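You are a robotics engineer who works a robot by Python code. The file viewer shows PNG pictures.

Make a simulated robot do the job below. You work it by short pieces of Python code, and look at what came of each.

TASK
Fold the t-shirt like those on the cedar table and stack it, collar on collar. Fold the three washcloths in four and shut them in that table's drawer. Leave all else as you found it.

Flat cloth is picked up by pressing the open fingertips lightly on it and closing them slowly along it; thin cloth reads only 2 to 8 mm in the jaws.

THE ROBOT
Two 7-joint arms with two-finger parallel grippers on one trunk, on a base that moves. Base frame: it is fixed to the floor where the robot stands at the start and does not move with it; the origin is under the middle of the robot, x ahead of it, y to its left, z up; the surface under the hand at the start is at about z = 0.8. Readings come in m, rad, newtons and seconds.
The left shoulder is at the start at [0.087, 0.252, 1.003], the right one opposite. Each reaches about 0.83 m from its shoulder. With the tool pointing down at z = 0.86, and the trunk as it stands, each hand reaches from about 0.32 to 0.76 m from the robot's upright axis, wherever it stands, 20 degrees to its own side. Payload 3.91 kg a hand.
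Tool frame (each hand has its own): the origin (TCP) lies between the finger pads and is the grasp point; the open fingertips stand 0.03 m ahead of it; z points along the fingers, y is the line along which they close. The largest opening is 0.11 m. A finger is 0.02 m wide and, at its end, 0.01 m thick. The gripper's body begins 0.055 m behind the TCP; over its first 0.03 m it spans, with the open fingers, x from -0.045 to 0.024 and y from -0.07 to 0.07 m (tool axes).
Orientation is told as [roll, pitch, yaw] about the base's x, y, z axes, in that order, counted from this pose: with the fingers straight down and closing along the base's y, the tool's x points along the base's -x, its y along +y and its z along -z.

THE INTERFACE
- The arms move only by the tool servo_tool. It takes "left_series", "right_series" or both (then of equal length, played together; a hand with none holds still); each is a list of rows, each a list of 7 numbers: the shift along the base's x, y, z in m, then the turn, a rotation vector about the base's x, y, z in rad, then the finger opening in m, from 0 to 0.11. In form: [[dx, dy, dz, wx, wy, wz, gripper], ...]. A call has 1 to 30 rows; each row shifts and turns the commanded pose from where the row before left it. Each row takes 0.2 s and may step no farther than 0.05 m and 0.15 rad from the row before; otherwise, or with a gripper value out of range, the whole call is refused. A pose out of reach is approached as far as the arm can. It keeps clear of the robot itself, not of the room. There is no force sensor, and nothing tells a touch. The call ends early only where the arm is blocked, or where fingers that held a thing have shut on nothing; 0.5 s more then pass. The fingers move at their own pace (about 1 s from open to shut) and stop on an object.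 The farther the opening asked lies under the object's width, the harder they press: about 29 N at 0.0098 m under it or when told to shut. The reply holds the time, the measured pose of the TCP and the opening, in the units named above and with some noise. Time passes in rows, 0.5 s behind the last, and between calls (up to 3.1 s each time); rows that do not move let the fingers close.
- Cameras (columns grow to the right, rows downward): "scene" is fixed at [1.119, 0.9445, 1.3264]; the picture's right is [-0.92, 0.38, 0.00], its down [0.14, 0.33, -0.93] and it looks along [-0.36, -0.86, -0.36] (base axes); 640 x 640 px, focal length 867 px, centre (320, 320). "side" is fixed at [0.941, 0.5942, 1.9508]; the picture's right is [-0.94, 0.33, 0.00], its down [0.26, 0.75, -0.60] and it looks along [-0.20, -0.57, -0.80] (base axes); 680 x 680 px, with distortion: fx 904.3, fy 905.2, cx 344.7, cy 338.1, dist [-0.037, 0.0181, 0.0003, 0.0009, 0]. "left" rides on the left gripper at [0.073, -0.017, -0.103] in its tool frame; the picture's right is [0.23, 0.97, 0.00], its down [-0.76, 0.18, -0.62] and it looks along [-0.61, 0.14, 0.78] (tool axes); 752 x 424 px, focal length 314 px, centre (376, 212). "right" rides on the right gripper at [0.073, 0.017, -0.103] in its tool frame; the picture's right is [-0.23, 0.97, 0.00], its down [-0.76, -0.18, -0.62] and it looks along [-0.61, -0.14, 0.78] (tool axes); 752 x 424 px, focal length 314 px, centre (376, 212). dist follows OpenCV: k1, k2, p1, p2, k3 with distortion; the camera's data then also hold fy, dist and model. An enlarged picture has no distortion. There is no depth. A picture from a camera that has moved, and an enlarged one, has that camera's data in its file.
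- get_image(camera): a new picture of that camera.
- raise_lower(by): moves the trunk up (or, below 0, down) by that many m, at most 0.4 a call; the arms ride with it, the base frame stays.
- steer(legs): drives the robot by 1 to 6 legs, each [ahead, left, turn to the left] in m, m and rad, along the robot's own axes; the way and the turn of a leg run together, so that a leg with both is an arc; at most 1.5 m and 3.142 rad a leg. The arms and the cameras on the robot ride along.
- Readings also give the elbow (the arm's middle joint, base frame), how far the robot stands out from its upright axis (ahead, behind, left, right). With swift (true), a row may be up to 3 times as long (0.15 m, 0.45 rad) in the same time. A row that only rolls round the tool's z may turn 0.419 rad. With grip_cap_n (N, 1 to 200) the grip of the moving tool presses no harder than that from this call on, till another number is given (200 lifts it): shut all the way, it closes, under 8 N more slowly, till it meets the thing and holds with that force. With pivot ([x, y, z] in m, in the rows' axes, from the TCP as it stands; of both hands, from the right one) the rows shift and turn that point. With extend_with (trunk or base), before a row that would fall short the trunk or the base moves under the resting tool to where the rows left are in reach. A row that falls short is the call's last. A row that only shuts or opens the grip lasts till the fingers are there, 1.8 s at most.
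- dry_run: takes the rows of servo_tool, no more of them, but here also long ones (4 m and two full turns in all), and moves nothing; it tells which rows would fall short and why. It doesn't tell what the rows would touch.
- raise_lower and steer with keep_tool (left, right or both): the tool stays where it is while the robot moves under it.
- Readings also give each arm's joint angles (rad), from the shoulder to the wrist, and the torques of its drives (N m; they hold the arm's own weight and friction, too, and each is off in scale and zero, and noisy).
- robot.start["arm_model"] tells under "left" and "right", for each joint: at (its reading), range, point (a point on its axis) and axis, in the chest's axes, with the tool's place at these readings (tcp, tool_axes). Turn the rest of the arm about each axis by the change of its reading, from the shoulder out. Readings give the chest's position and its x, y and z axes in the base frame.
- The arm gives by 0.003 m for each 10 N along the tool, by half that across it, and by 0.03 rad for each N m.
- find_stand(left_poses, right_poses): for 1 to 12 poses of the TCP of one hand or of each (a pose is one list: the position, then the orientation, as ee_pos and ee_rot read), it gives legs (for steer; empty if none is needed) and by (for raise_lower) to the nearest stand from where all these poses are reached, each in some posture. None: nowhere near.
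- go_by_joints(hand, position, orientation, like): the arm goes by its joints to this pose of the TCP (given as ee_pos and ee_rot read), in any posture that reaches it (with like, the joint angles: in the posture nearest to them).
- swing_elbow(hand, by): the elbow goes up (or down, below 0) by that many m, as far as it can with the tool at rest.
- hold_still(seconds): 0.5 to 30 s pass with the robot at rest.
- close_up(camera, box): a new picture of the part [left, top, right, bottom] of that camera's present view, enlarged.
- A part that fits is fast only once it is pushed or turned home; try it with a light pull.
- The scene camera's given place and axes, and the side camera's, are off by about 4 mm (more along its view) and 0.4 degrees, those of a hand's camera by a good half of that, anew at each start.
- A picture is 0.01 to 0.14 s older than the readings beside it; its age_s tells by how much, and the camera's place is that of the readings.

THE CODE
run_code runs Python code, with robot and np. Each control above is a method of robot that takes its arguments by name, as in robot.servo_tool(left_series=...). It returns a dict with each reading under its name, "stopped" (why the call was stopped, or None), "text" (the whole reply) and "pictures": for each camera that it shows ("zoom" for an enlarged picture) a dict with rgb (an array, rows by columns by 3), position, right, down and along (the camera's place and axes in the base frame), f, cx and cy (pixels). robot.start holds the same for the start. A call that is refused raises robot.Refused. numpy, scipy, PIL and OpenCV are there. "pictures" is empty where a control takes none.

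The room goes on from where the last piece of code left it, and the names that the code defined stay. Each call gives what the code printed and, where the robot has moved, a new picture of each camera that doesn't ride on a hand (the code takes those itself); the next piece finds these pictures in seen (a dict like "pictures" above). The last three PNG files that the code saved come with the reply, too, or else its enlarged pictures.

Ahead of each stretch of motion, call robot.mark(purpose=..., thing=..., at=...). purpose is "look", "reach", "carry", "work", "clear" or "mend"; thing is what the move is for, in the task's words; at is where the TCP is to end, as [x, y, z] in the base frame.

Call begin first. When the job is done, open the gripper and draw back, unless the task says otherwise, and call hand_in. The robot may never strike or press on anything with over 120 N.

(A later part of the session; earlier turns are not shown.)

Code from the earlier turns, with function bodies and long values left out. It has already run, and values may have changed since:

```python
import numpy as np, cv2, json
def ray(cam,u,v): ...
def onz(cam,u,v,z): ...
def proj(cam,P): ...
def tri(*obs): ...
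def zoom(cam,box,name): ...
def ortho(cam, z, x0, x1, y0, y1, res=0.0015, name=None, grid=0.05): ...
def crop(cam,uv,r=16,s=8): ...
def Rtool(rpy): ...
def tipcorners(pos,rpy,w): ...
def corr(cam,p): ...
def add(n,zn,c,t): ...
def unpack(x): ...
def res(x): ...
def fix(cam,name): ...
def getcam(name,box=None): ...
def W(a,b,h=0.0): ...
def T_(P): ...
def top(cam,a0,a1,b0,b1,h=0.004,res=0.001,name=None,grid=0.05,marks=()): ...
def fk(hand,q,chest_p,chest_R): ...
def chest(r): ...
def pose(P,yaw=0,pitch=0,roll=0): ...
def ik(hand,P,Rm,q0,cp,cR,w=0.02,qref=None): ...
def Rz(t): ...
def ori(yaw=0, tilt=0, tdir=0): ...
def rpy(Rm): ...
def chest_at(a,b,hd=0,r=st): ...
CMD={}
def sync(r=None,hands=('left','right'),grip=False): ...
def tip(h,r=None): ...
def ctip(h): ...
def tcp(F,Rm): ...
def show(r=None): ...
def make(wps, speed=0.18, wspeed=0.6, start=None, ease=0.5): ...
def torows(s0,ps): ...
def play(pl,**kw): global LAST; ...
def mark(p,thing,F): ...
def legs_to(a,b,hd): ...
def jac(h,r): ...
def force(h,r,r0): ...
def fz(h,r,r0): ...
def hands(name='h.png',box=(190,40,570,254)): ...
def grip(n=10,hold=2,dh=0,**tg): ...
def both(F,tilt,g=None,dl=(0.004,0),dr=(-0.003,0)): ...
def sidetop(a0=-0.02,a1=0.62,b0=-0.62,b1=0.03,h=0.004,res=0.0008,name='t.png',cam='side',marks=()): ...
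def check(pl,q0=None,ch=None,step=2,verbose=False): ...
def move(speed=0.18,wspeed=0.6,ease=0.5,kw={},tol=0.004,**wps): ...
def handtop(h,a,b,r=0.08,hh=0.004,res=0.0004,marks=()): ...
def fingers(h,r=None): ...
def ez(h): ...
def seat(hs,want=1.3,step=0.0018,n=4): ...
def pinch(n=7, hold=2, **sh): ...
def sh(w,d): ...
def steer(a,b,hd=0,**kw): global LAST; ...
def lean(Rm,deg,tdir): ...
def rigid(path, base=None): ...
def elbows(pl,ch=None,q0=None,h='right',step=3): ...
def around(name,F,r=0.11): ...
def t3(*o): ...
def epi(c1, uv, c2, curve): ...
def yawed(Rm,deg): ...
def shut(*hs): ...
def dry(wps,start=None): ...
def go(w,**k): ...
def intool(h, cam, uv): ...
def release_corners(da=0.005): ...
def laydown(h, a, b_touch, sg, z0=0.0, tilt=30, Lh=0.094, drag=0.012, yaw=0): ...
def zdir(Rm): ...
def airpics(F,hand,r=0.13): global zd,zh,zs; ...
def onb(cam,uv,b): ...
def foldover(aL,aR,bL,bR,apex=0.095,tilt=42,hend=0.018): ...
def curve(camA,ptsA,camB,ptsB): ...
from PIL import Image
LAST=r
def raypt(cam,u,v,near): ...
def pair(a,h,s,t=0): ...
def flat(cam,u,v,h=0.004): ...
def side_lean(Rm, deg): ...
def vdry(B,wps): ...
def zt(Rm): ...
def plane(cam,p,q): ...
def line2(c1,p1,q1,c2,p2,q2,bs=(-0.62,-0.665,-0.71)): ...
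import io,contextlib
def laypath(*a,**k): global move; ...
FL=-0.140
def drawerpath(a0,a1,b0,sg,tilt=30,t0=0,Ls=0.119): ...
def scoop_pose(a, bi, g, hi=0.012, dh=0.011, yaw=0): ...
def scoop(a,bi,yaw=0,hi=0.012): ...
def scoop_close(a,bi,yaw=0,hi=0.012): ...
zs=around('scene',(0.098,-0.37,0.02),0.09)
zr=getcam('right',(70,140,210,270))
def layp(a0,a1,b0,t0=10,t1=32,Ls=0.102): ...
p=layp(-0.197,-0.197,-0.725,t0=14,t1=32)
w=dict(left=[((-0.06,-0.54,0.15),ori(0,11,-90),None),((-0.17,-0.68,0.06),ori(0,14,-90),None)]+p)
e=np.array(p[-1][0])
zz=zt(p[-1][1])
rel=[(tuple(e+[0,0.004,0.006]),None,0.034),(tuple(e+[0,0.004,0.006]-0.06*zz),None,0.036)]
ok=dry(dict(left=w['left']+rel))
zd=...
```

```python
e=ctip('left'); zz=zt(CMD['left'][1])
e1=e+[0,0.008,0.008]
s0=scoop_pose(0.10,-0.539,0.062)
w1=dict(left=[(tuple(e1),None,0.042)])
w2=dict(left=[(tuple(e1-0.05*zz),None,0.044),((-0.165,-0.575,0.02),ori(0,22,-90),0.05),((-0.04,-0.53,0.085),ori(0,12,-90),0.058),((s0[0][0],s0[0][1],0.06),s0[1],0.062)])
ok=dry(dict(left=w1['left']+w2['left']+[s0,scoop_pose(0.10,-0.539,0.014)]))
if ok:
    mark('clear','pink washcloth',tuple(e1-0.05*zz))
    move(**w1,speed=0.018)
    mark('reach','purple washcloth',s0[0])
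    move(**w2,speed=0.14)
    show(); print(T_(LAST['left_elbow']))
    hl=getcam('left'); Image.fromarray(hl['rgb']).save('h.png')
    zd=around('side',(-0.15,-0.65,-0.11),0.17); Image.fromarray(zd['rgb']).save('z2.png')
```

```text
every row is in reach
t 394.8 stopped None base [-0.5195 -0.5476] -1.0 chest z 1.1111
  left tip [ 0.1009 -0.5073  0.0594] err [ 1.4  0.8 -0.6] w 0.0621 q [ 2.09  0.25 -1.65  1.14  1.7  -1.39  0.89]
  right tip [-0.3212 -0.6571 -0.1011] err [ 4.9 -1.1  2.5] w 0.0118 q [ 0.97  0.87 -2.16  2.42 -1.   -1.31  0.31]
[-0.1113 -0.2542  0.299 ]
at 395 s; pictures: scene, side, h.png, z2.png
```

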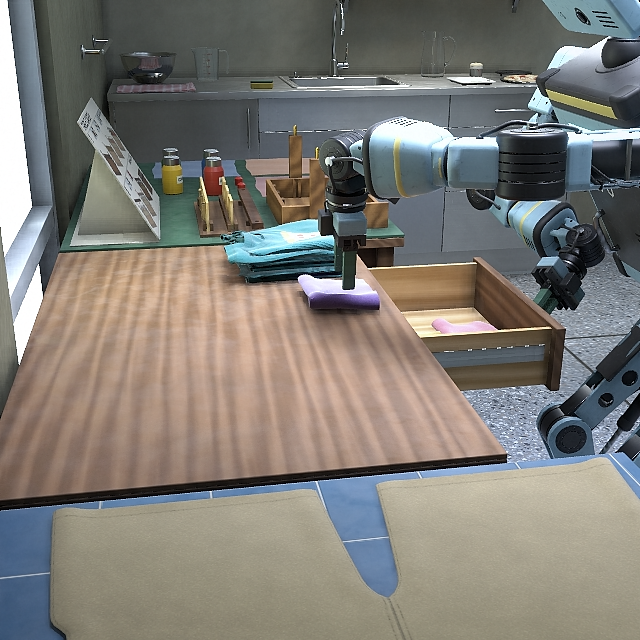

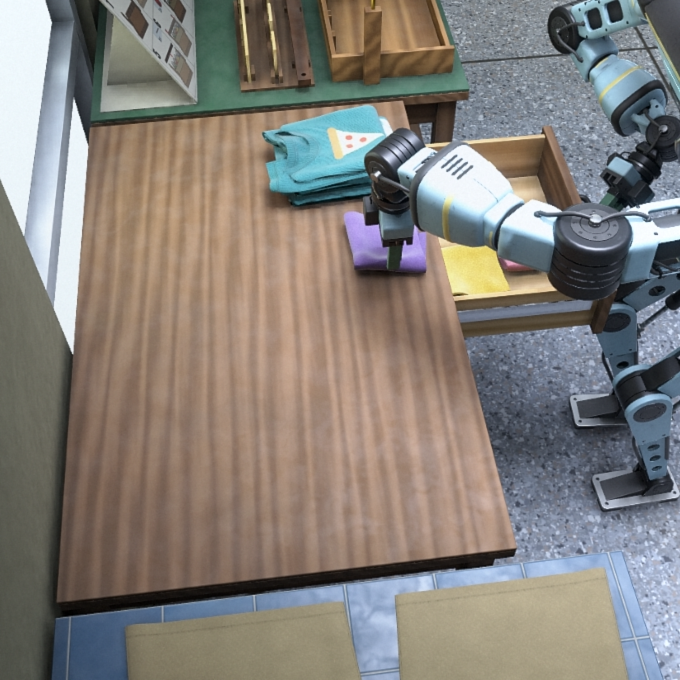

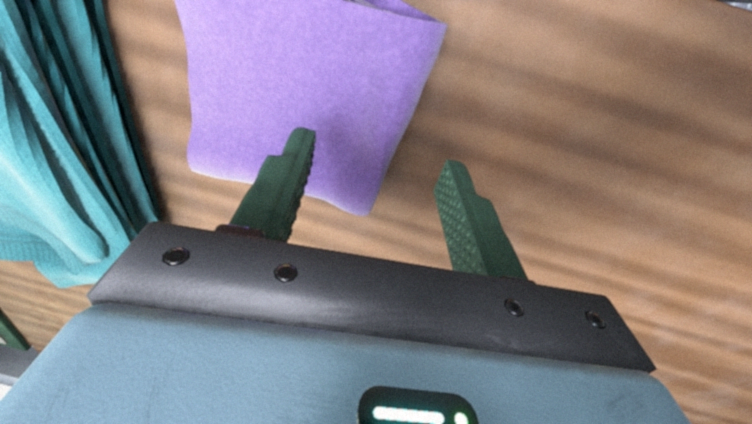

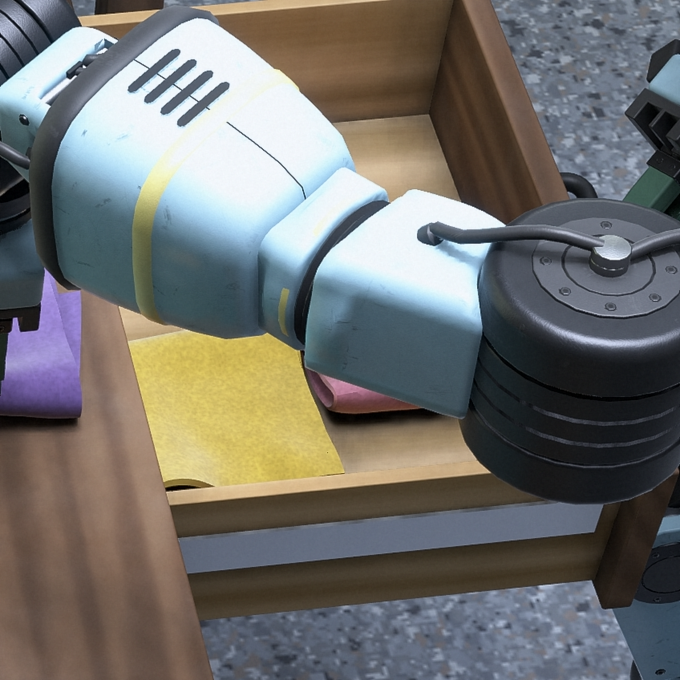

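```python
for u,v,h in [(447,24,0.012),(418,100,0.014),(395,155,0.016),(368,213,0.02),(189,165,0.035),(178,10,0.022)]:
    print((u,v),flat(hl,u,v,h))
```

```text
(447, 24) [ 0.043  -0.4908  0.012 ]
(418, 100) [ 0.0808 -0.4934  0.014 ]
(395, 155) [ 0.1158 -0.497   0.016 ]
(368, 213) [ 0.1617 -0.5036  0.02  ]
(189, 165) [ 0.1506 -0.6193  0.035 ]
(178, 10) [ 0.0682 -0.6218  0.022 ]
at 395 s; pictures: none, as the robot has not moved
```

```python
scoop(0.099,-0.543,hi=0.0115)
scoop_close(0.099,-0.543,hi=0.011)
hl=getcam('left'); Image.fromarray(hl['rgb']).save('z3.png')
if 0.009<LAST['left_width']<0.02:
    w=dict(left=[((0.097,-0.546,0.06),ori(0,19,-90),0.0),((0.07,-0.565,0.145),ori(0,15,-90),0.0)])
    if dry(w):
        mark('carry','purple washcloth into the drawer',(-0.07,-0.71,FL+0.022))
        move(**w,speed=0.11); show()
        airpics((0.07,-0.565,0.10),'left',0.10)
```

```text
t 396.5 stopped None base [-0.5195 -0.5476] -1.0 chest z 1.1112
  left tip [ 0.1003 -0.5115  0.0082] err [1.6 0.5 1. ] w 0.0619 q [ 2.    0.23 -1.66  1.1   1.64 -1.32  0.87]
  right tip [-0.3213 -0.6572 -0.1011] err [ 4.8 -1.1  2.5] w 0.0118 q [ 0.97  0.87 -2.16  2.42 -1.   -1.31  0.31]
press 0.9963164389290569
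t 399.8 stopped None base [-0.5195 -0.5476] -1.0 chest z 1.1088
  left tip [ 0.1    -0.536   0.0097] err [1.3 0.6 1.5] w 0.0103 q [ 1.92  0.32 -1.56  1.16  1.74 -1.15  0.78]
  right tip [-0.3215 -0.6571 -0.1011] err [ 4.7 -1.   2.5] w 0.0118 q [ 0.97  0.87 -2.16  2.42 -1.   -1.31  0.31]
every row is in reach
t 402.2 stopped None base [-0.5195 -0.5476] -1.0 chest z 1.1084
  left tip [ 0.0715 -0.5648  0.144 ] err [ 1.7 -0.1 -1. ] w 0.0099 q [ 2.18  0.23 -1.54  1.24  1.78 -1.42  1.02]
  right tip [-0.3216 -0.6571 -0.1011] err [ 4.6 -1.   2.5] w 0.0118 q [ 0.97  0.87 -2.16  2.42 -1.   -1.31  0.3 ]
at 402 s; pictures: scene, side, z3.png, z1.png, h.png
```

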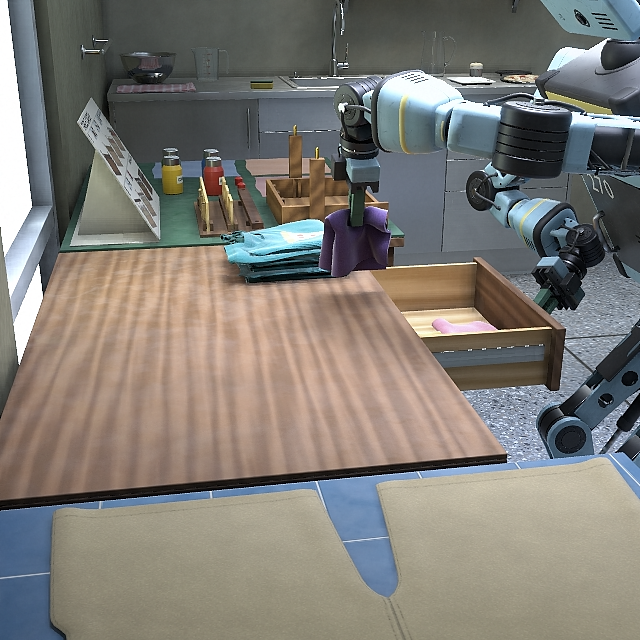

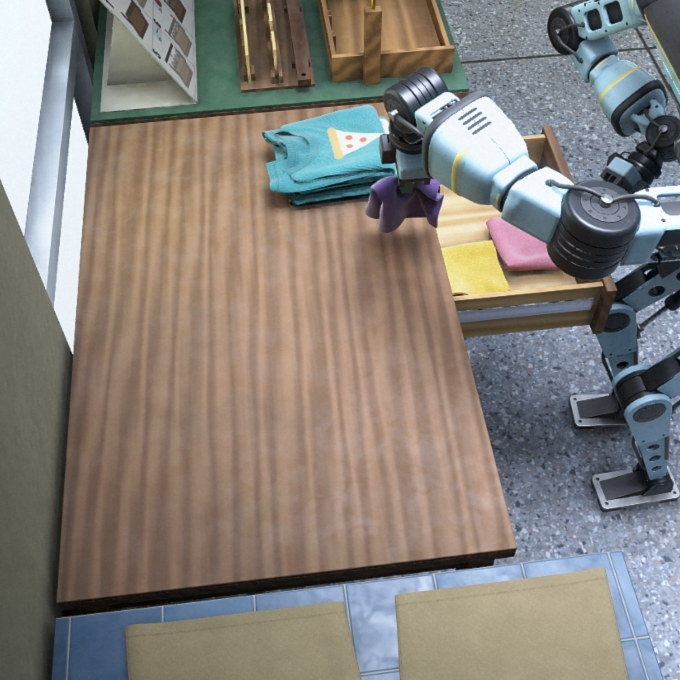

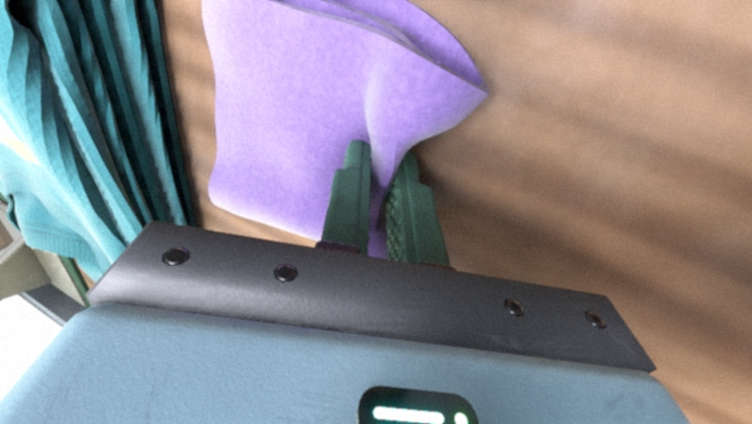

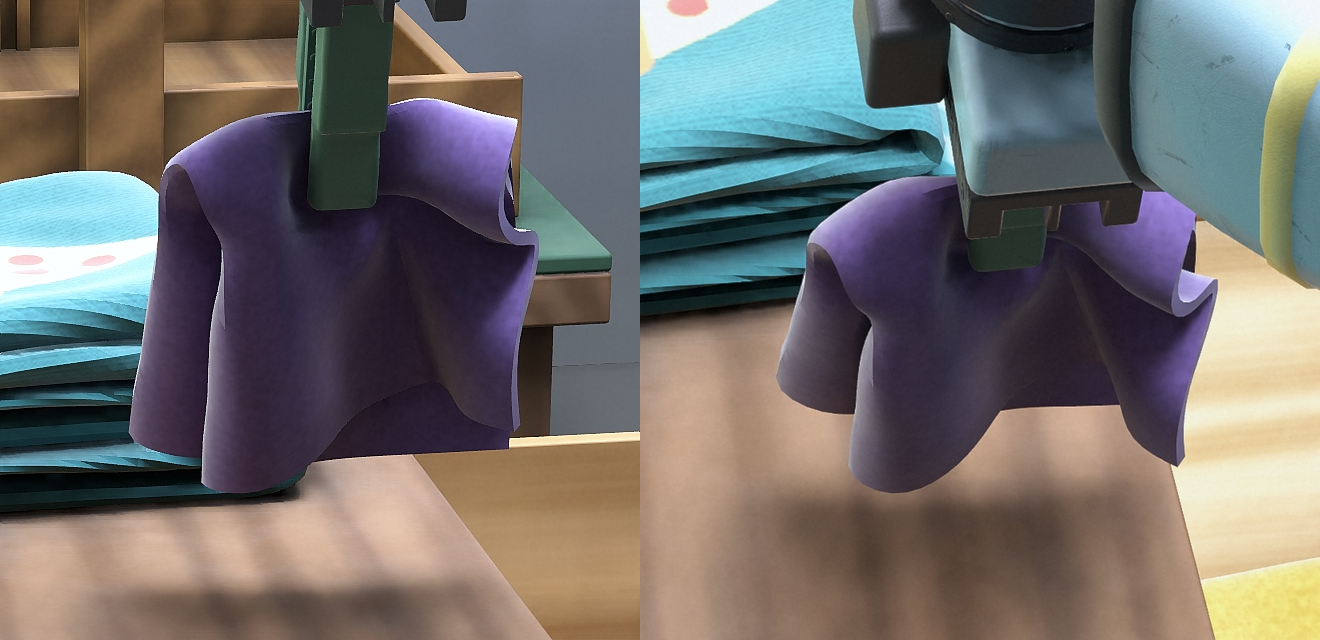

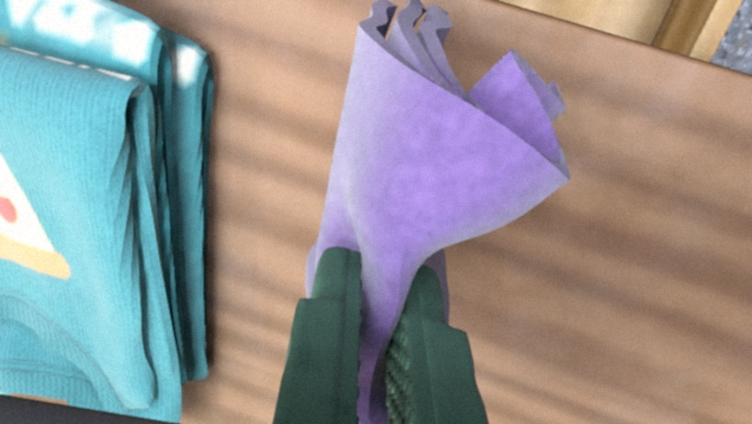

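```python
print(tip('left'))
for a_,b_ in [((515,431),(539,464)),((536,235),(577,282)),((203,485),(211,470)),((130,436),(137,378))]:
    t3((zs,*a_),(zd,*b_))
zr=getcam('right'); print(proj(zr,W(0.07,-0.565,0.11)))
u,v=np.array(proj(zr,W(0.07,-0.565,0.12))).ravel()[:2]
zr=getcam('right',(max(0,int(u-90)),int(v-55),max(0,int(u-90))+180,int(v+55))); Image.fromarray(zr['rgb']).save('z2.png')
z=getcam('left',(320,20,520,160)); im=np.clip((z['rgb']/255.)**0.9*255,0,255).astype(np.uint8); Image.fromarray(im).save('h.png')
```

```text
[ 0.0715 -0.5648  0.144 ]
[ 0.0146 -0.5363  0.0709] [0.0001, 0.0001]
[ 0.0058 -0.5506  0.1294] [0.0004, 0.0004]
[ 0.1067 -0.568   0.0481] [0.0003, 0.0003]
[ 0.1241 -0.6029  0.0542] [0.0001, 0.0001]
[[ 27.8237 151.946 ]]
at 404 s; pictures: z2.png, h.png
```

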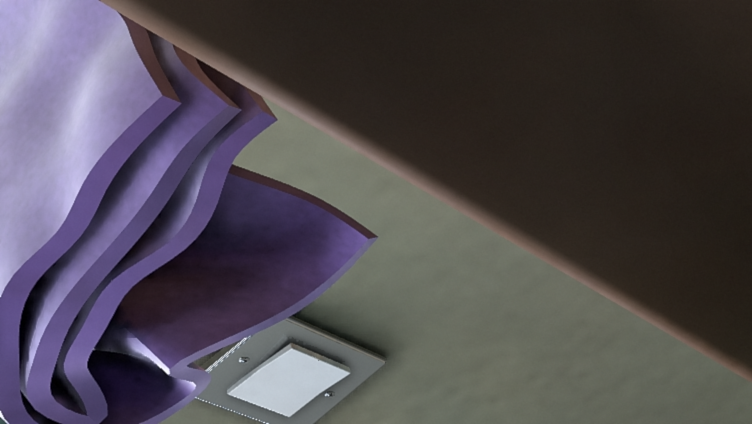

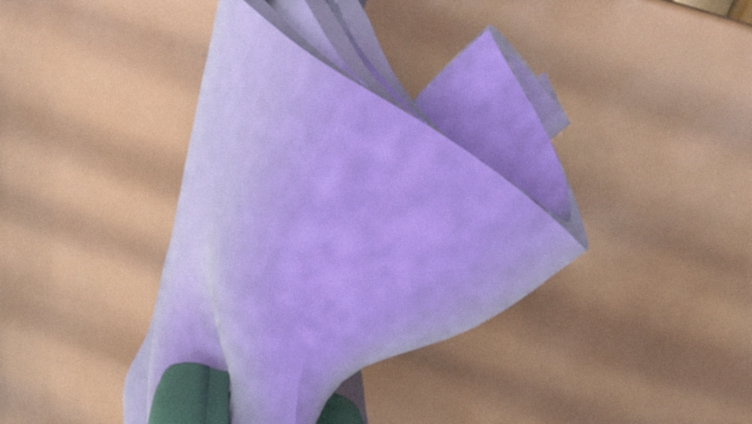

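```python
p=[((-0.076,-0.796,FL+0.108),ori(0,22,-90),None),
   ((-0.075,-0.785,FL+0.084),ori(0,24,-90),None),
   ((-0.071,-0.755,FL+0.068),ori(0,27,-90),None),
   ((-0.065,-0.722,FL+0.050),ori(0,32,-90),None),
   ((-0.062,-0.698,FL+0.022),ori(0,37,-90),None)]
w=dict(left=[((-0.03,-0.63,0.14),ori(0,18,-90),None),((-0.078,-0.765,0.06),ori(0,22,-90),None)]+p)
e=np.array(p[-1][0]); zz=zt(p[-1][1])
rel=[(tuple(e+[0,0.006,0.010]),None,0.04),(tuple(e+[0,0.006,0.01]-0.06*zz),None,0.04)]
ok=dry(dict(left=w['left']+rel)); print(elbows(make(w,speed=0.13),h='left'))
```

```text
every row is in reach
[[-0.1112 -0.2571  0.3317]
 [-0.1122 -0.2503  0.3322]
 [-0.1089 -0.2781  0.329 ]
 [-0.1089 -0.3365  0.309 ]
 [-0.1178 -0.3826  0.2775]
 [-0.1336 -0.4143  0.2342]
 [-0.1277 -0.3548  0.1968]
 [-0.1377 -0.2869  0.1599]
 [-0.1403 -0.2831  0.1547]]
at 404 s; pictures: scene, side
```

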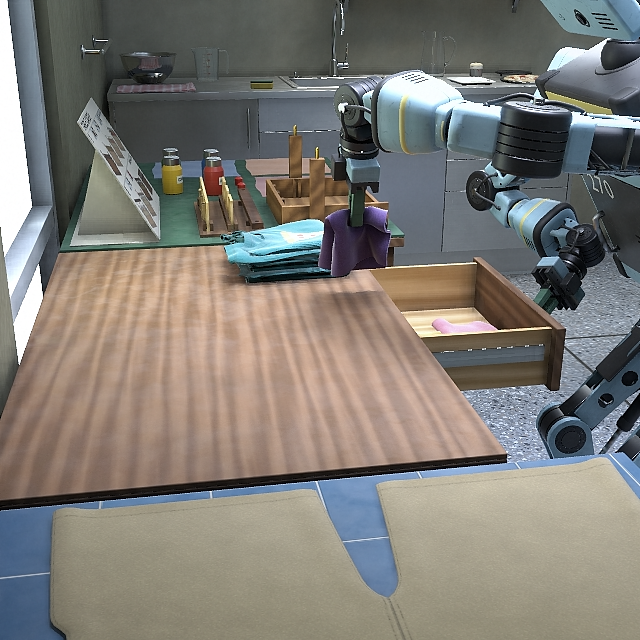

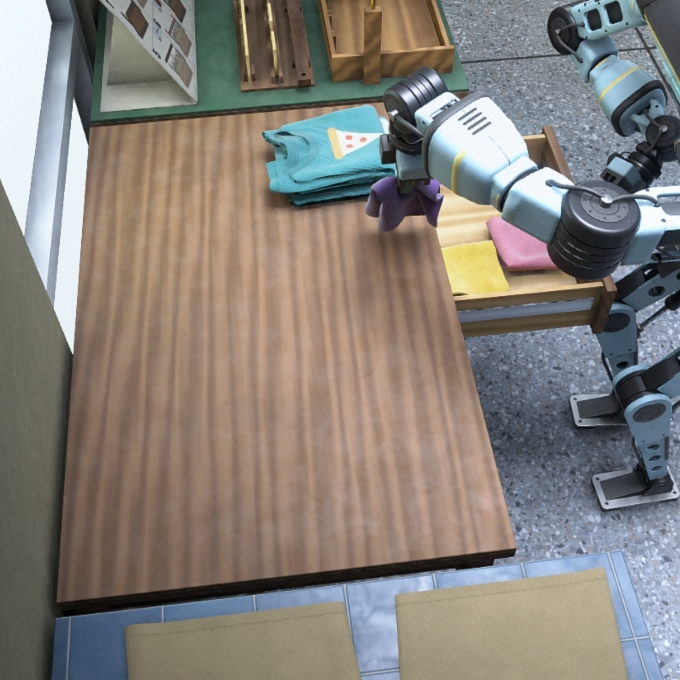

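```python
w=dict(left=[((-0.035,-0.605,0.14),ori(0,18,-90),None),((-0.078,-0.765,0.06),ori(0,22,-90),None)]+p[:4])
if dry(w):
    mark('carry','purple washcloth into the drawer',tuple(e))
    move(**w,speed=0.12)
    show(); print(T_(LAST['left_elbow']))
    hl=getcam('left'); Image.fromarray(hl['rgb']).save('h.png')
    zd=around('side',(-0.08,-0.74,-0.11),0.13); zs=around('scene',(-0.08,-0.74,-0.09),0.11)
    Image.fromarray(np.hstack([zs['rgb'],zd['rgb'][20:660]])).save('z1.png')
```

```text
every row is in reach
t 408.9 stopped None base [-0.5195 -0.5476] -1.0 chest z 1.1107
  left tip [-0.0647 -0.7216 -0.091 ] err [ 0.6  0.2 -0.9] w 0.0099 q [ 1.76  0.05 -1.79  1.4   1.38 -0.74  1.39]
  right tip [-0.3218 -0.6572 -0.1011] err [ 4.4 -1.   2.5] w 0.0118 q [ 0.97  0.87 -2.16  2.42 -1.   -1.31  0.31]
[-0.1277 -0.318   0.189 ]
at 409 s; pictures: scene, side, h.png, z1.png
```

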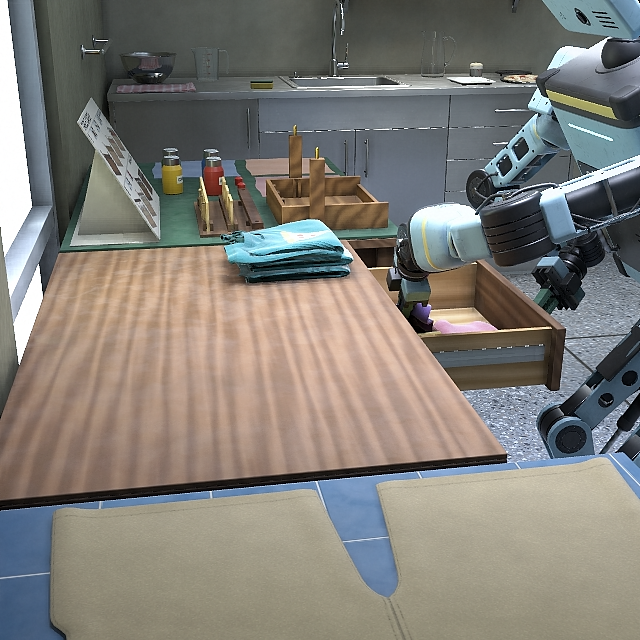

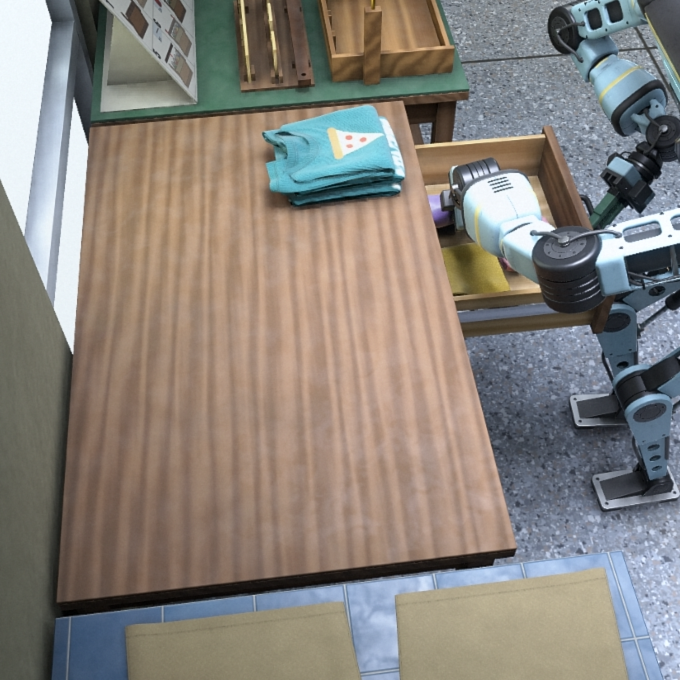

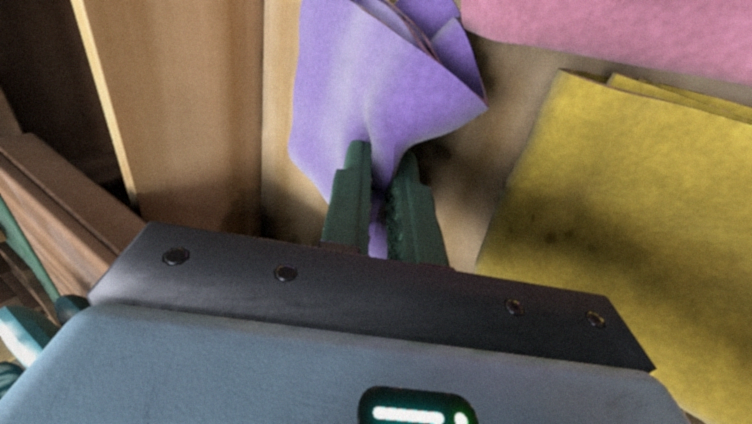

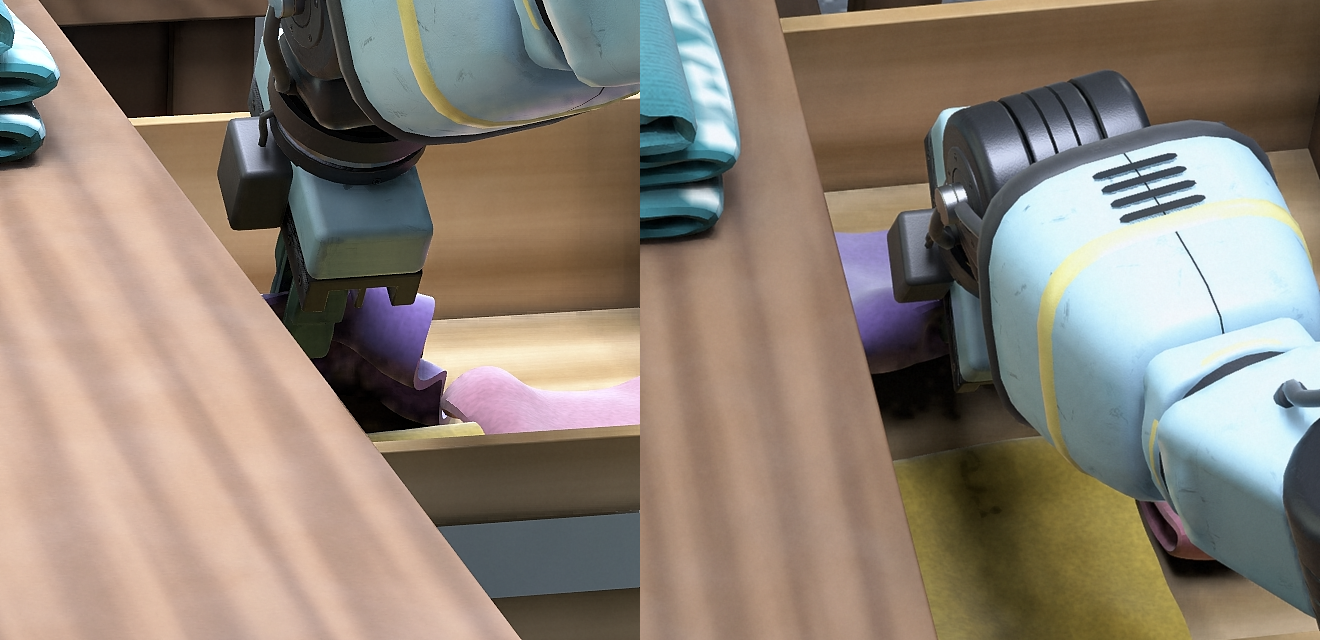

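```python
z=getcam('left',(320,0,520,120)); im=np.clip((z['rgb']/255.)**0.7*255,0,255).astype(np.uint8); Image.fromarray(im).save('h.png')
zs=around('scene',(-0.11,-0.72,-0.11),0.055); im=np.clip((zs['rgb']/255.)**0.5*255,0,255).astype(np.uint8); Image.fromarray(im).save('z1.png')
```

```text
at 413 s; pictures: h.png, z1.png
```

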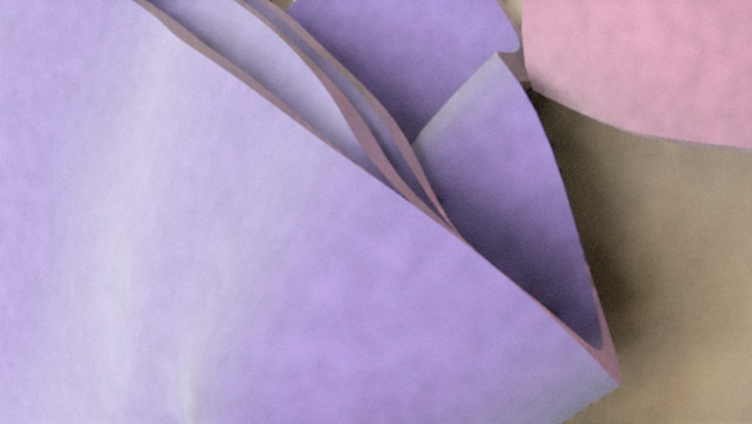

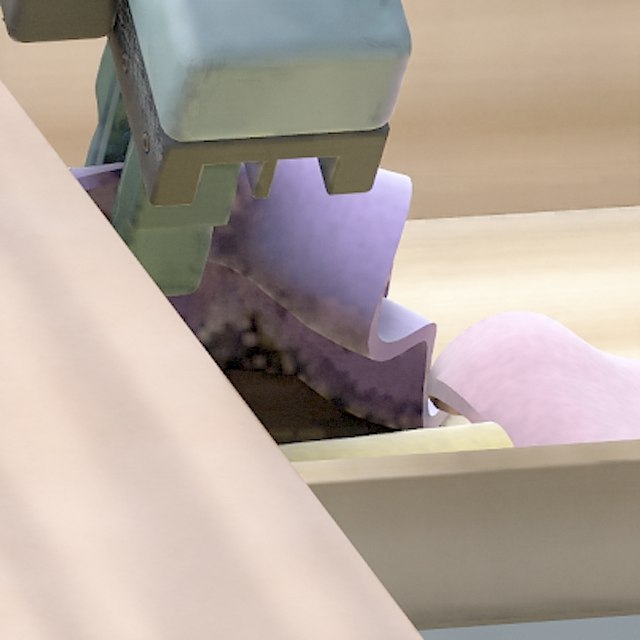

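```python
mark('carry','purple washcloth into the drawer',tuple(e))
move(left=[p[4]],speed=0.06); show(); print(T_(LAST['left_elbow']))
zz=zt(CMD['left'][1]); e1=e+[0,0.006,0.010]
mark('clear','purple washcloth',(-0.09,-0.60,0.03))
move(left=[(tuple(e1),None,0.04)],speed=0.018)
move(left=[(tuple(e1-0.05*zz),None,0.042),((-0.075,-0.655,-0.03),ori(0,28,-90),0.042)],speed=0.09)
show()
hl=getcam('left'); Image.fromarray(hl['rgb']).save('h.png')
zd=around('side',(-0.12,-0.70,-0.11),0.17); zs=around('scene',(-0.1,-0.74,-0.10),0.11)
Image.fromarray(np.hstack([zs['rgb'],zd['rgb'][20:660]])).save('z1.png')
```

```text
t 414.2 stopped None base [-0.5195 -0.5476] -1.0 chest z 1.1106
  left tip [-0.0607 -0.6974 -0.1189] err [ 1.6  0.3 -0.9] w 0.0097 q [ 1.69  0.15 -1.8   1.42  1.39 -0.61  1.28]
  right tip [-0.3221 -0.6572 -0.1009] err [ 4.1 -1.   2.7] w 0.0118 q [ 0.97  0.87 -2.16  2.42 -1.   -1.31  0.31]
[-0.1369 -0.2863  0.1659]
t 418.4 stopped None base [-0.5195 -0.5476] -1.0 chest z 1.1103
  left tip [-0.0737 -0.6541 -0.0309] err [ 1.4  0.6 -0.9] w 0.0412 q [ 1.91  0.25 -1.78  1.71  1.39 -0.86  1.51]
  right tip [-0.3223 -0.6572 -0.1009] err [ 3.9 -1.   2.7] w 0.0118 q [ 0.97  0.87 -2.16  2.42 -1.   -1.31  0.31]
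at 418 s; pictures: scene, side, h.png, z1.png
```

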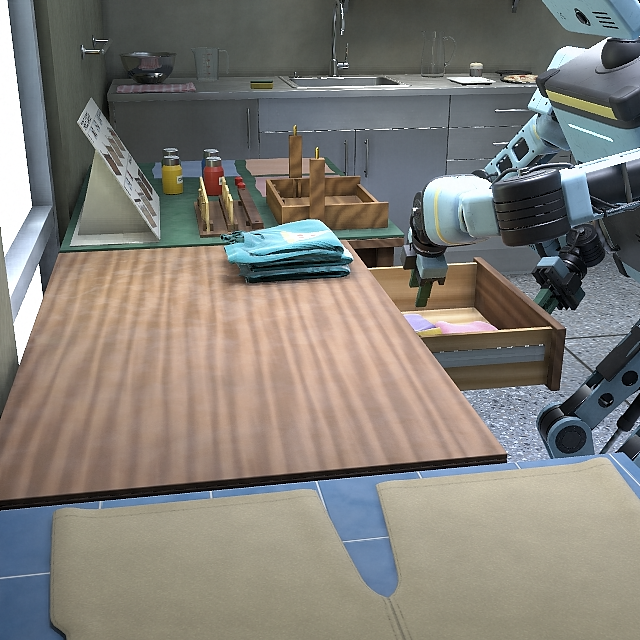

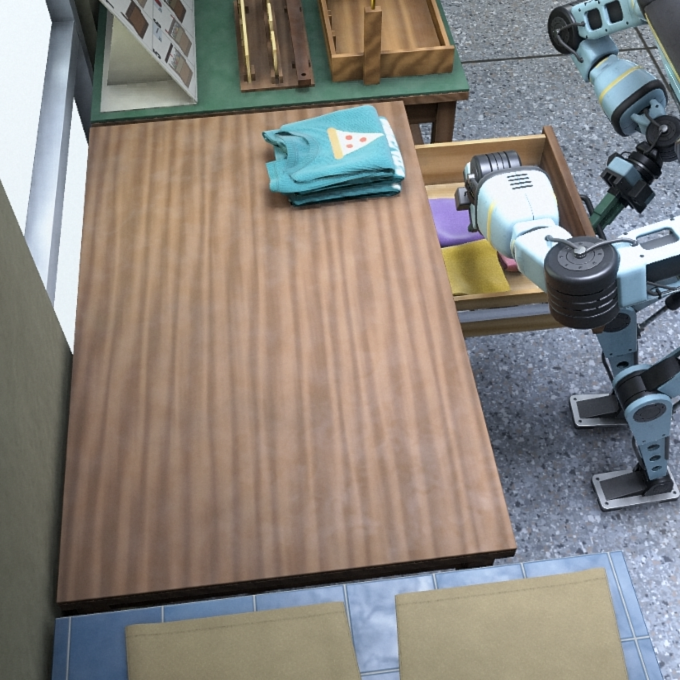

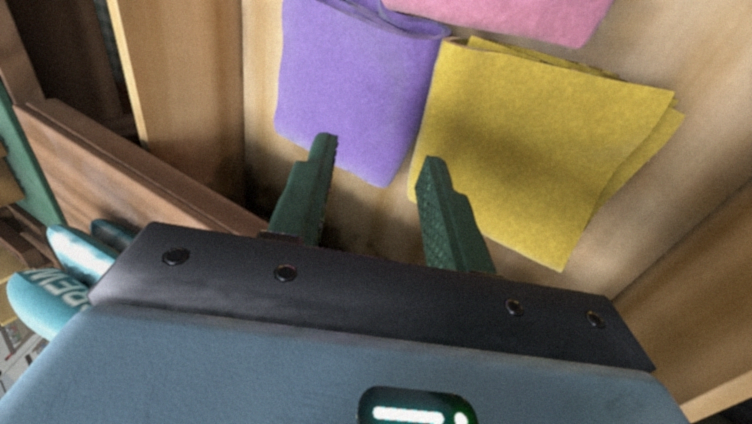

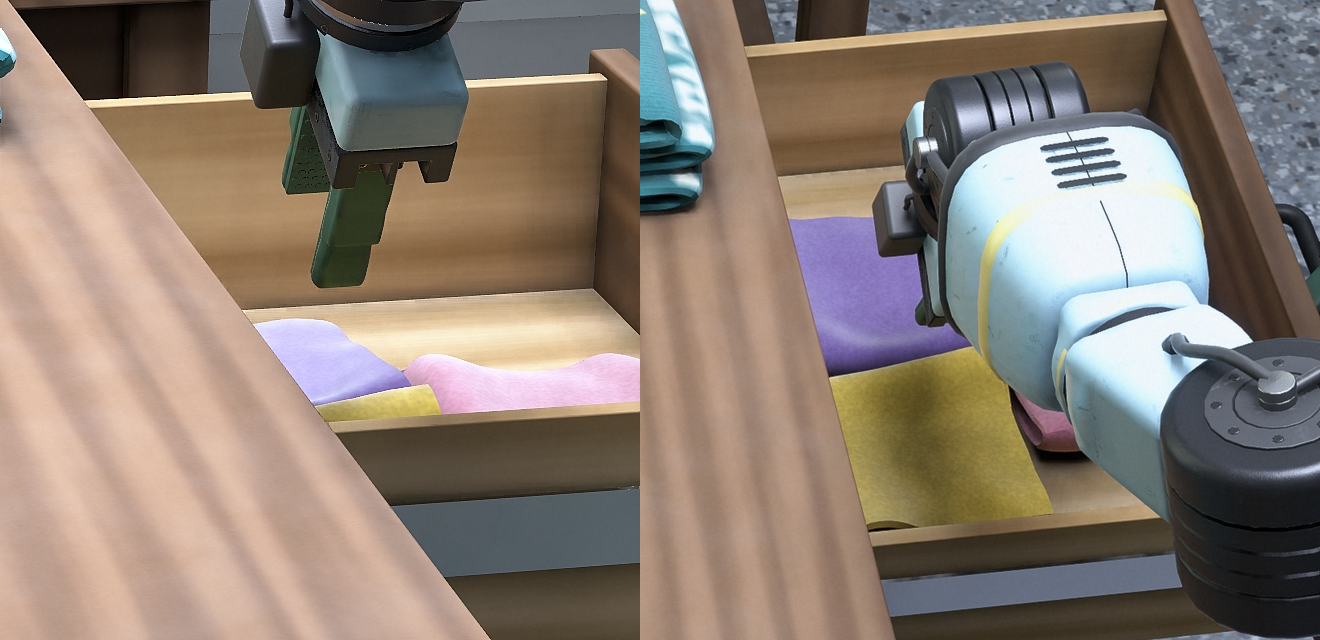

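```python
w=dict(left=[((-0.11,-0.62,0.02),ori(0,25,-90),0.05),((-0.18,-0.56,0.075),ori(0,25,-90),0.06)])
if dry(w):
    mark('clear','washcloths in the drawer',(-0.14,-0.30,0.16))
    move(**w,speed=0.14); show()
    hl=getcam('left'); Image.fromarray(hl['rgb']).save('h.png')
    z=getcam('left',(200,0,520,200)); im=np.clip((z['rgb']/255.)**0.8*255,0,255).astype(np.uint8); Image.fromarray(im).save('z2.png')
    zd=around('side',(-0.12,-0.68,-0.11),0.17); Image.fromarray(zd['rgb']).save('z1.png')
```

```text
every row is in reach
t 420.6 stopped None base [-0.5195 -0.5476] -1.0 chest z 1.1098
  left tip [-0.179  -0.5595  0.0748] err [ 1.2  0.3 -0.2] w 0.0581 q [ 2.14  0.53 -1.72  2.32  1.41 -1.03  1.84]
  right tip [-0.3223 -0.6572 -0.1009] err [ 3.9 -1.   2.7] w 0.0118 q [ 0.97  0.87 -2.16  2.42 -1.   -1.3   0.31]
at 421 s; pictures: scene, side, h.png, z2.png, z1.png
```

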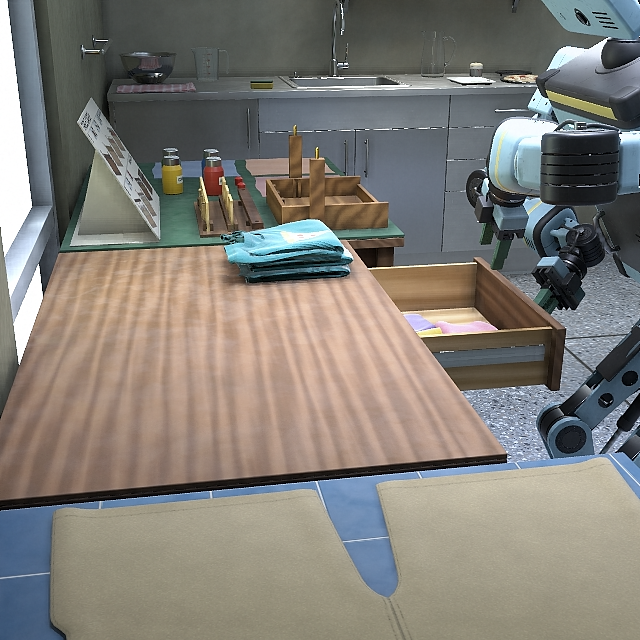

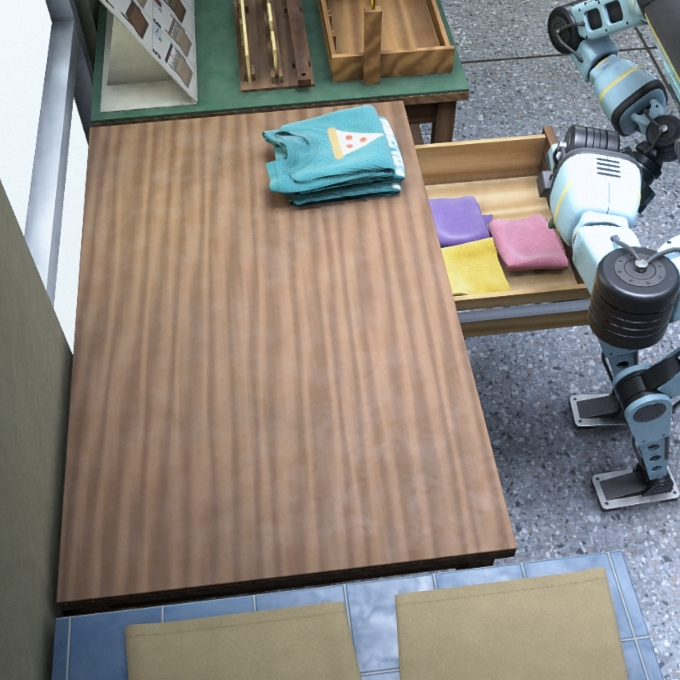

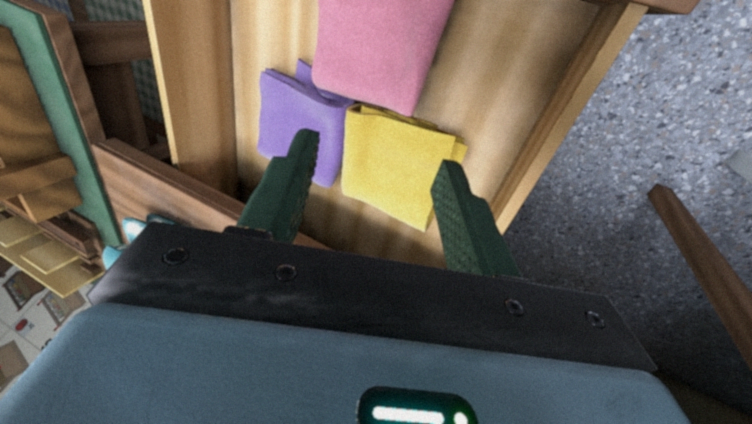

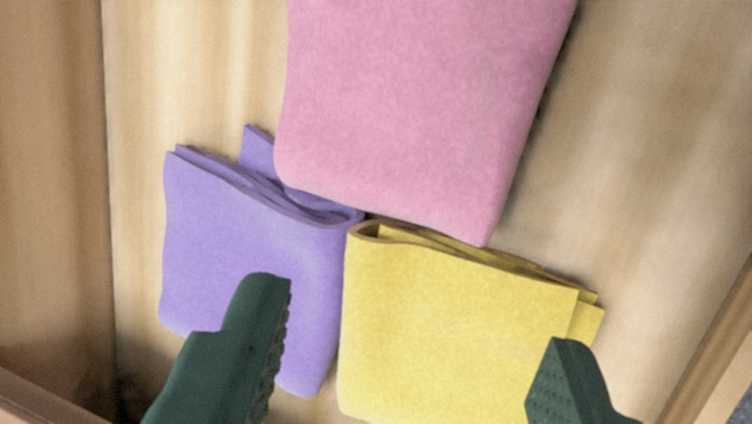

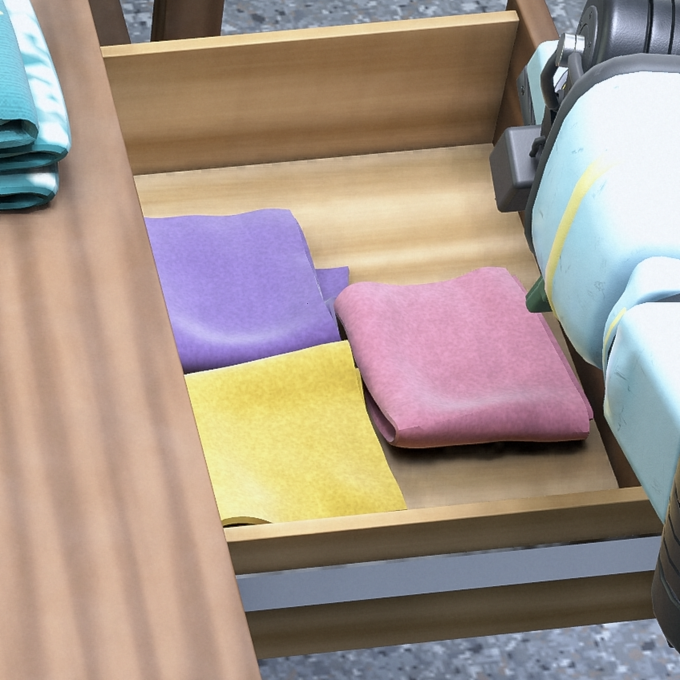

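```python
print('purple top',flat(z,167,153,FL+0.017),'inner',flat(z,177,146,FL+0.008),'bottom',flat(z,245,124,FL+0.003),'far',flat(z,160,322,FL+0.03),'fold',flat(z,363,214,FL+0.012),flat(z,318,396,FL+0.015))
t3((z,167,153),(zd,290,210))
t3((z,245,124),(zd,349,267))
print('yellow top',flat(z,577,289,FL+0.018),flat(z,604,309,FL+0.011),flat(z,598,294,FL+0.007),flat(z,349,232,FL+0.015))
top(zd,-0.29,0.01,-0.87,-0.46,h=FL+0.018,res=0.0006,name='t.png')
z2=getcam('left',(255,50,375,125)); im=np.clip((z2['rgb']/255.)**0.8*255,0,255).astype(np.uint8); Image.fromarray(im).save('z2.png')
```

```text
purple top [-0.1167 -0.7952 -0.123 ] inner [-0.1193 -0.7956 -0.132 ] bottom [-0.144  -0.7531 -0.137 ] far [-0.0123 -0.7891 -0.11  ] fold [-0.1249 -0.6679 -0.128 ] [-0.0018 -0.6741 -0.125 ]
[-0.1215 -0.7848 -0.1125] [0.001, 0.001]
[-0.1497 -0.7405 -0.1213] [0.0015, 0.0015]
yellow top [-0.1325 -0.5454 -0.122 ] [-0.1256 -0.5297 -0.129 ] [-0.1301 -0.5356 -0.133 ] [-0.1136 -0.6728 -0.125 ]
at 421 s; pictures: t.png, z2.png
```

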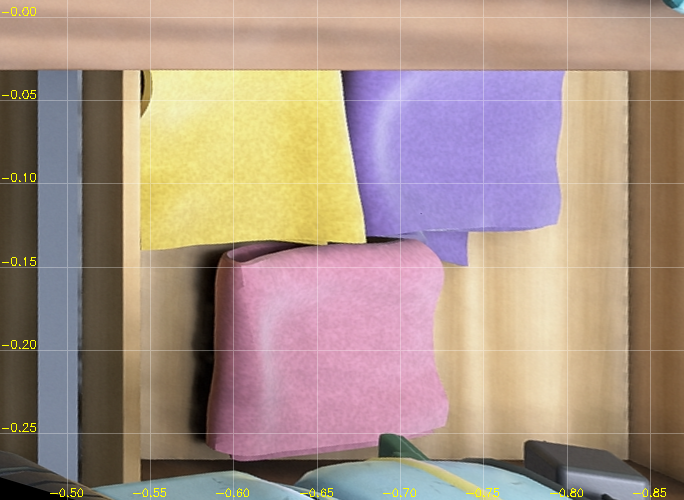

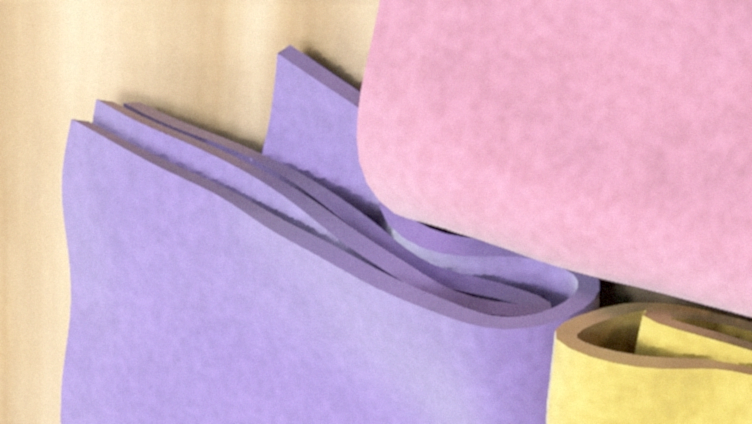

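```python
def tuck_pose(B,g,yaw,dh=0.008,hB=0.009,sl=0):
    # finger B (right one) has its inner tip edge at B; finger A is the left one, dh lower
    th=np.arcsin(dh/(g+0.01)); y=np.array([-np.sin(np.radians(yaw)),np.cos(np.radians(yaw))])
    c=np.array(B)+y*g/2*np.cos(th)
    return ((c[0],c[1],FL+hB-g/2*np.sin(th)),side_lean(ori(yaw,np.degrees(th),-90+yaw),sl),g)
for yaw in (20,31,45):
  for sl in (0,8,-8,-15):
    a_=tuck_pose((-0.113,-0.778),0.04,yaw,sl=sl); b_=tuck_pose((-0.113,-0.778),0.02,yaw,sl=sl)
    up_=((a_[0][0],a_[0][1],FL+0.06),a_[1],0.04)
    with contextlib.redirect_stdout(io.StringIO()) as f_:
        ok=dry(dict(left=[up_,a_,b_]))
    print(yaw,sl,np.round(zt(a_[1]),2),ok,f_.getvalue()[:130].strip())
```

```text
20 0 [ 0.05 -0.15 -0.99] True every row is in reach
20 8 [-0.08 -0.2  -0.98] True every row is in reach
20 -8 [ 0.18 -0.1  -0.98] True every row is in reach
20 -15 [ 0.3  -0.06 -0.95] False left hand would fall short: row 2 (row 2: the arm would meet the robot's body; short by 0.052 m and 0.0 rad; no clear posture reac
31 0 [ 0.08 -0.14 -0.99] True every row is in reach
31 8 [-0.04 -0.21 -0.98] True every row is in reach
31 -8 [ 0.2  -0.06 -0.98] False left hand would fall short: row 1, 2 (row 1: the arm would meet the robot's body; short by 0.019 m and 0.052 rad; no clear posture
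31 -15 [ 0.3   0.   -0.95] False left hand would fall short: row 1, 2, 3 (row 1: the arm would meet the robot's body; short by 0.015 m and 0.035 rad; no clear post
45 0 [ 0.11 -0.11 -0.99] False left hand would fall short: row 2 (row 2: the arm would meet the robot's body; short by 0.006 m and 0.0 rad; another posture of th
45 8 [ 0.01 -0.21 -0.98] True every row is in reach
45 -8 [ 0.21 -0.01 -0.98] False left hand would fall short: row 1, 2, 3 (row 1: the arm would meet the robot's body; short by 0.034 m and 0.105 rad; no clear post
45 -15 [ 0.29  0.07 -0.95] False left hand would fall short: row 1, 2, 3 (row 1: the arm would meet the robot's body; short by 0.029 m and 0.105 rad; no clear post
at 421 s; pictures: scene, side
```

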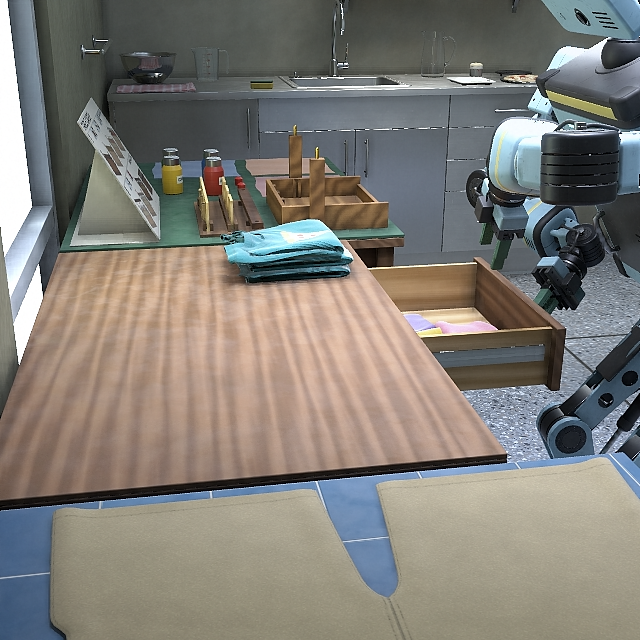

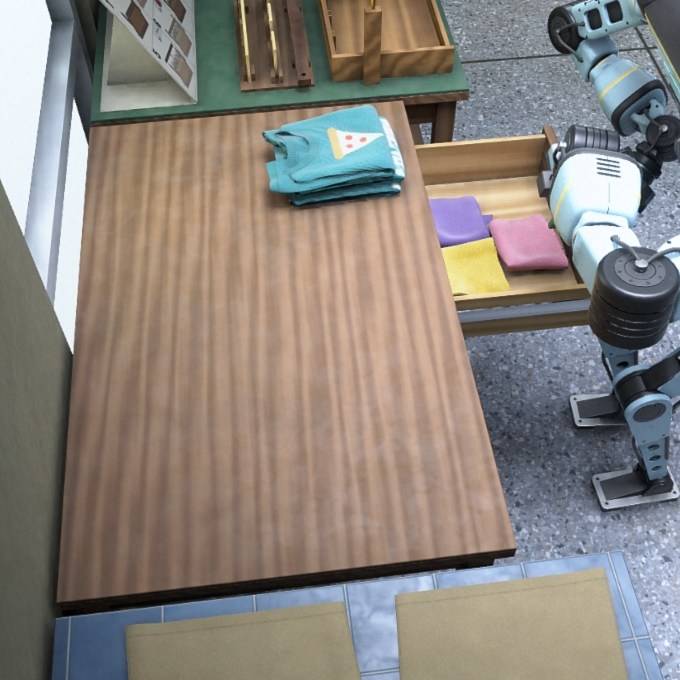

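```python
a_=tuck_pose((-0.113,-0.778),0.04,31)
w=dict(left=[((-0.14,-0.70,0.0),ori(20,16,-75),0.045),((a_[0][0],a_[0][1],FL+0.045),a_[1],0.04)])
ok=dry(w); print(elbows(make(w,speed=0.13),h='left'))
if ok:
    mark('mend','stray corner of the purple washcloth',a_[0])
    move(**w,speed=0.14); show()
    hl=getcam('left'); Image.fromarray(hl['rgb']).save('h.png')
    z=getcam('left',(270,10,490,190)); Image.fromarray(z['rgb']).save('z2.png')
    zd=around('side',(-0.13,-0.75,-0.12),0.09); zs=around('scene',(-0.13,-0.75,-0.11),0.07)
    Image.fromarray(np.hstack([zs['rgb'],zd['rgb'][20:660]])).save('z1.png')
```

```text
every row is in reach
[[-0.1343 -0.1693  0.3087]
 [-0.1121 -0.2445  0.2972]
 [-0.1087 -0.3185  0.2761]
 [-0.1215 -0.3814  0.248 ]
 [-0.1465 -0.4315  0.2141]
 [-0.1491 -0.4352  0.2109]]
t 424.4 stopped None base [-0.5195 -0.5476] -1.0 chest z 1.11
  left tip [-0.1218 -0.76   -0.0956] err [ 1.6  0.8 -0.6] w 0.0412 q [ 1.61 -0.27 -1.63  1.25  1.03 -1.36  2.13]
  right tip [-0.3224 -0.6573 -0.1008] err [ 3.8 -1.   2.8] w 0.0118 q [ 0.97  0.87 -2.16  2.42 -1.   -1.31  0.31]
at 424 s; pictures: scene, side, h.png, z2.png, z1.png
```

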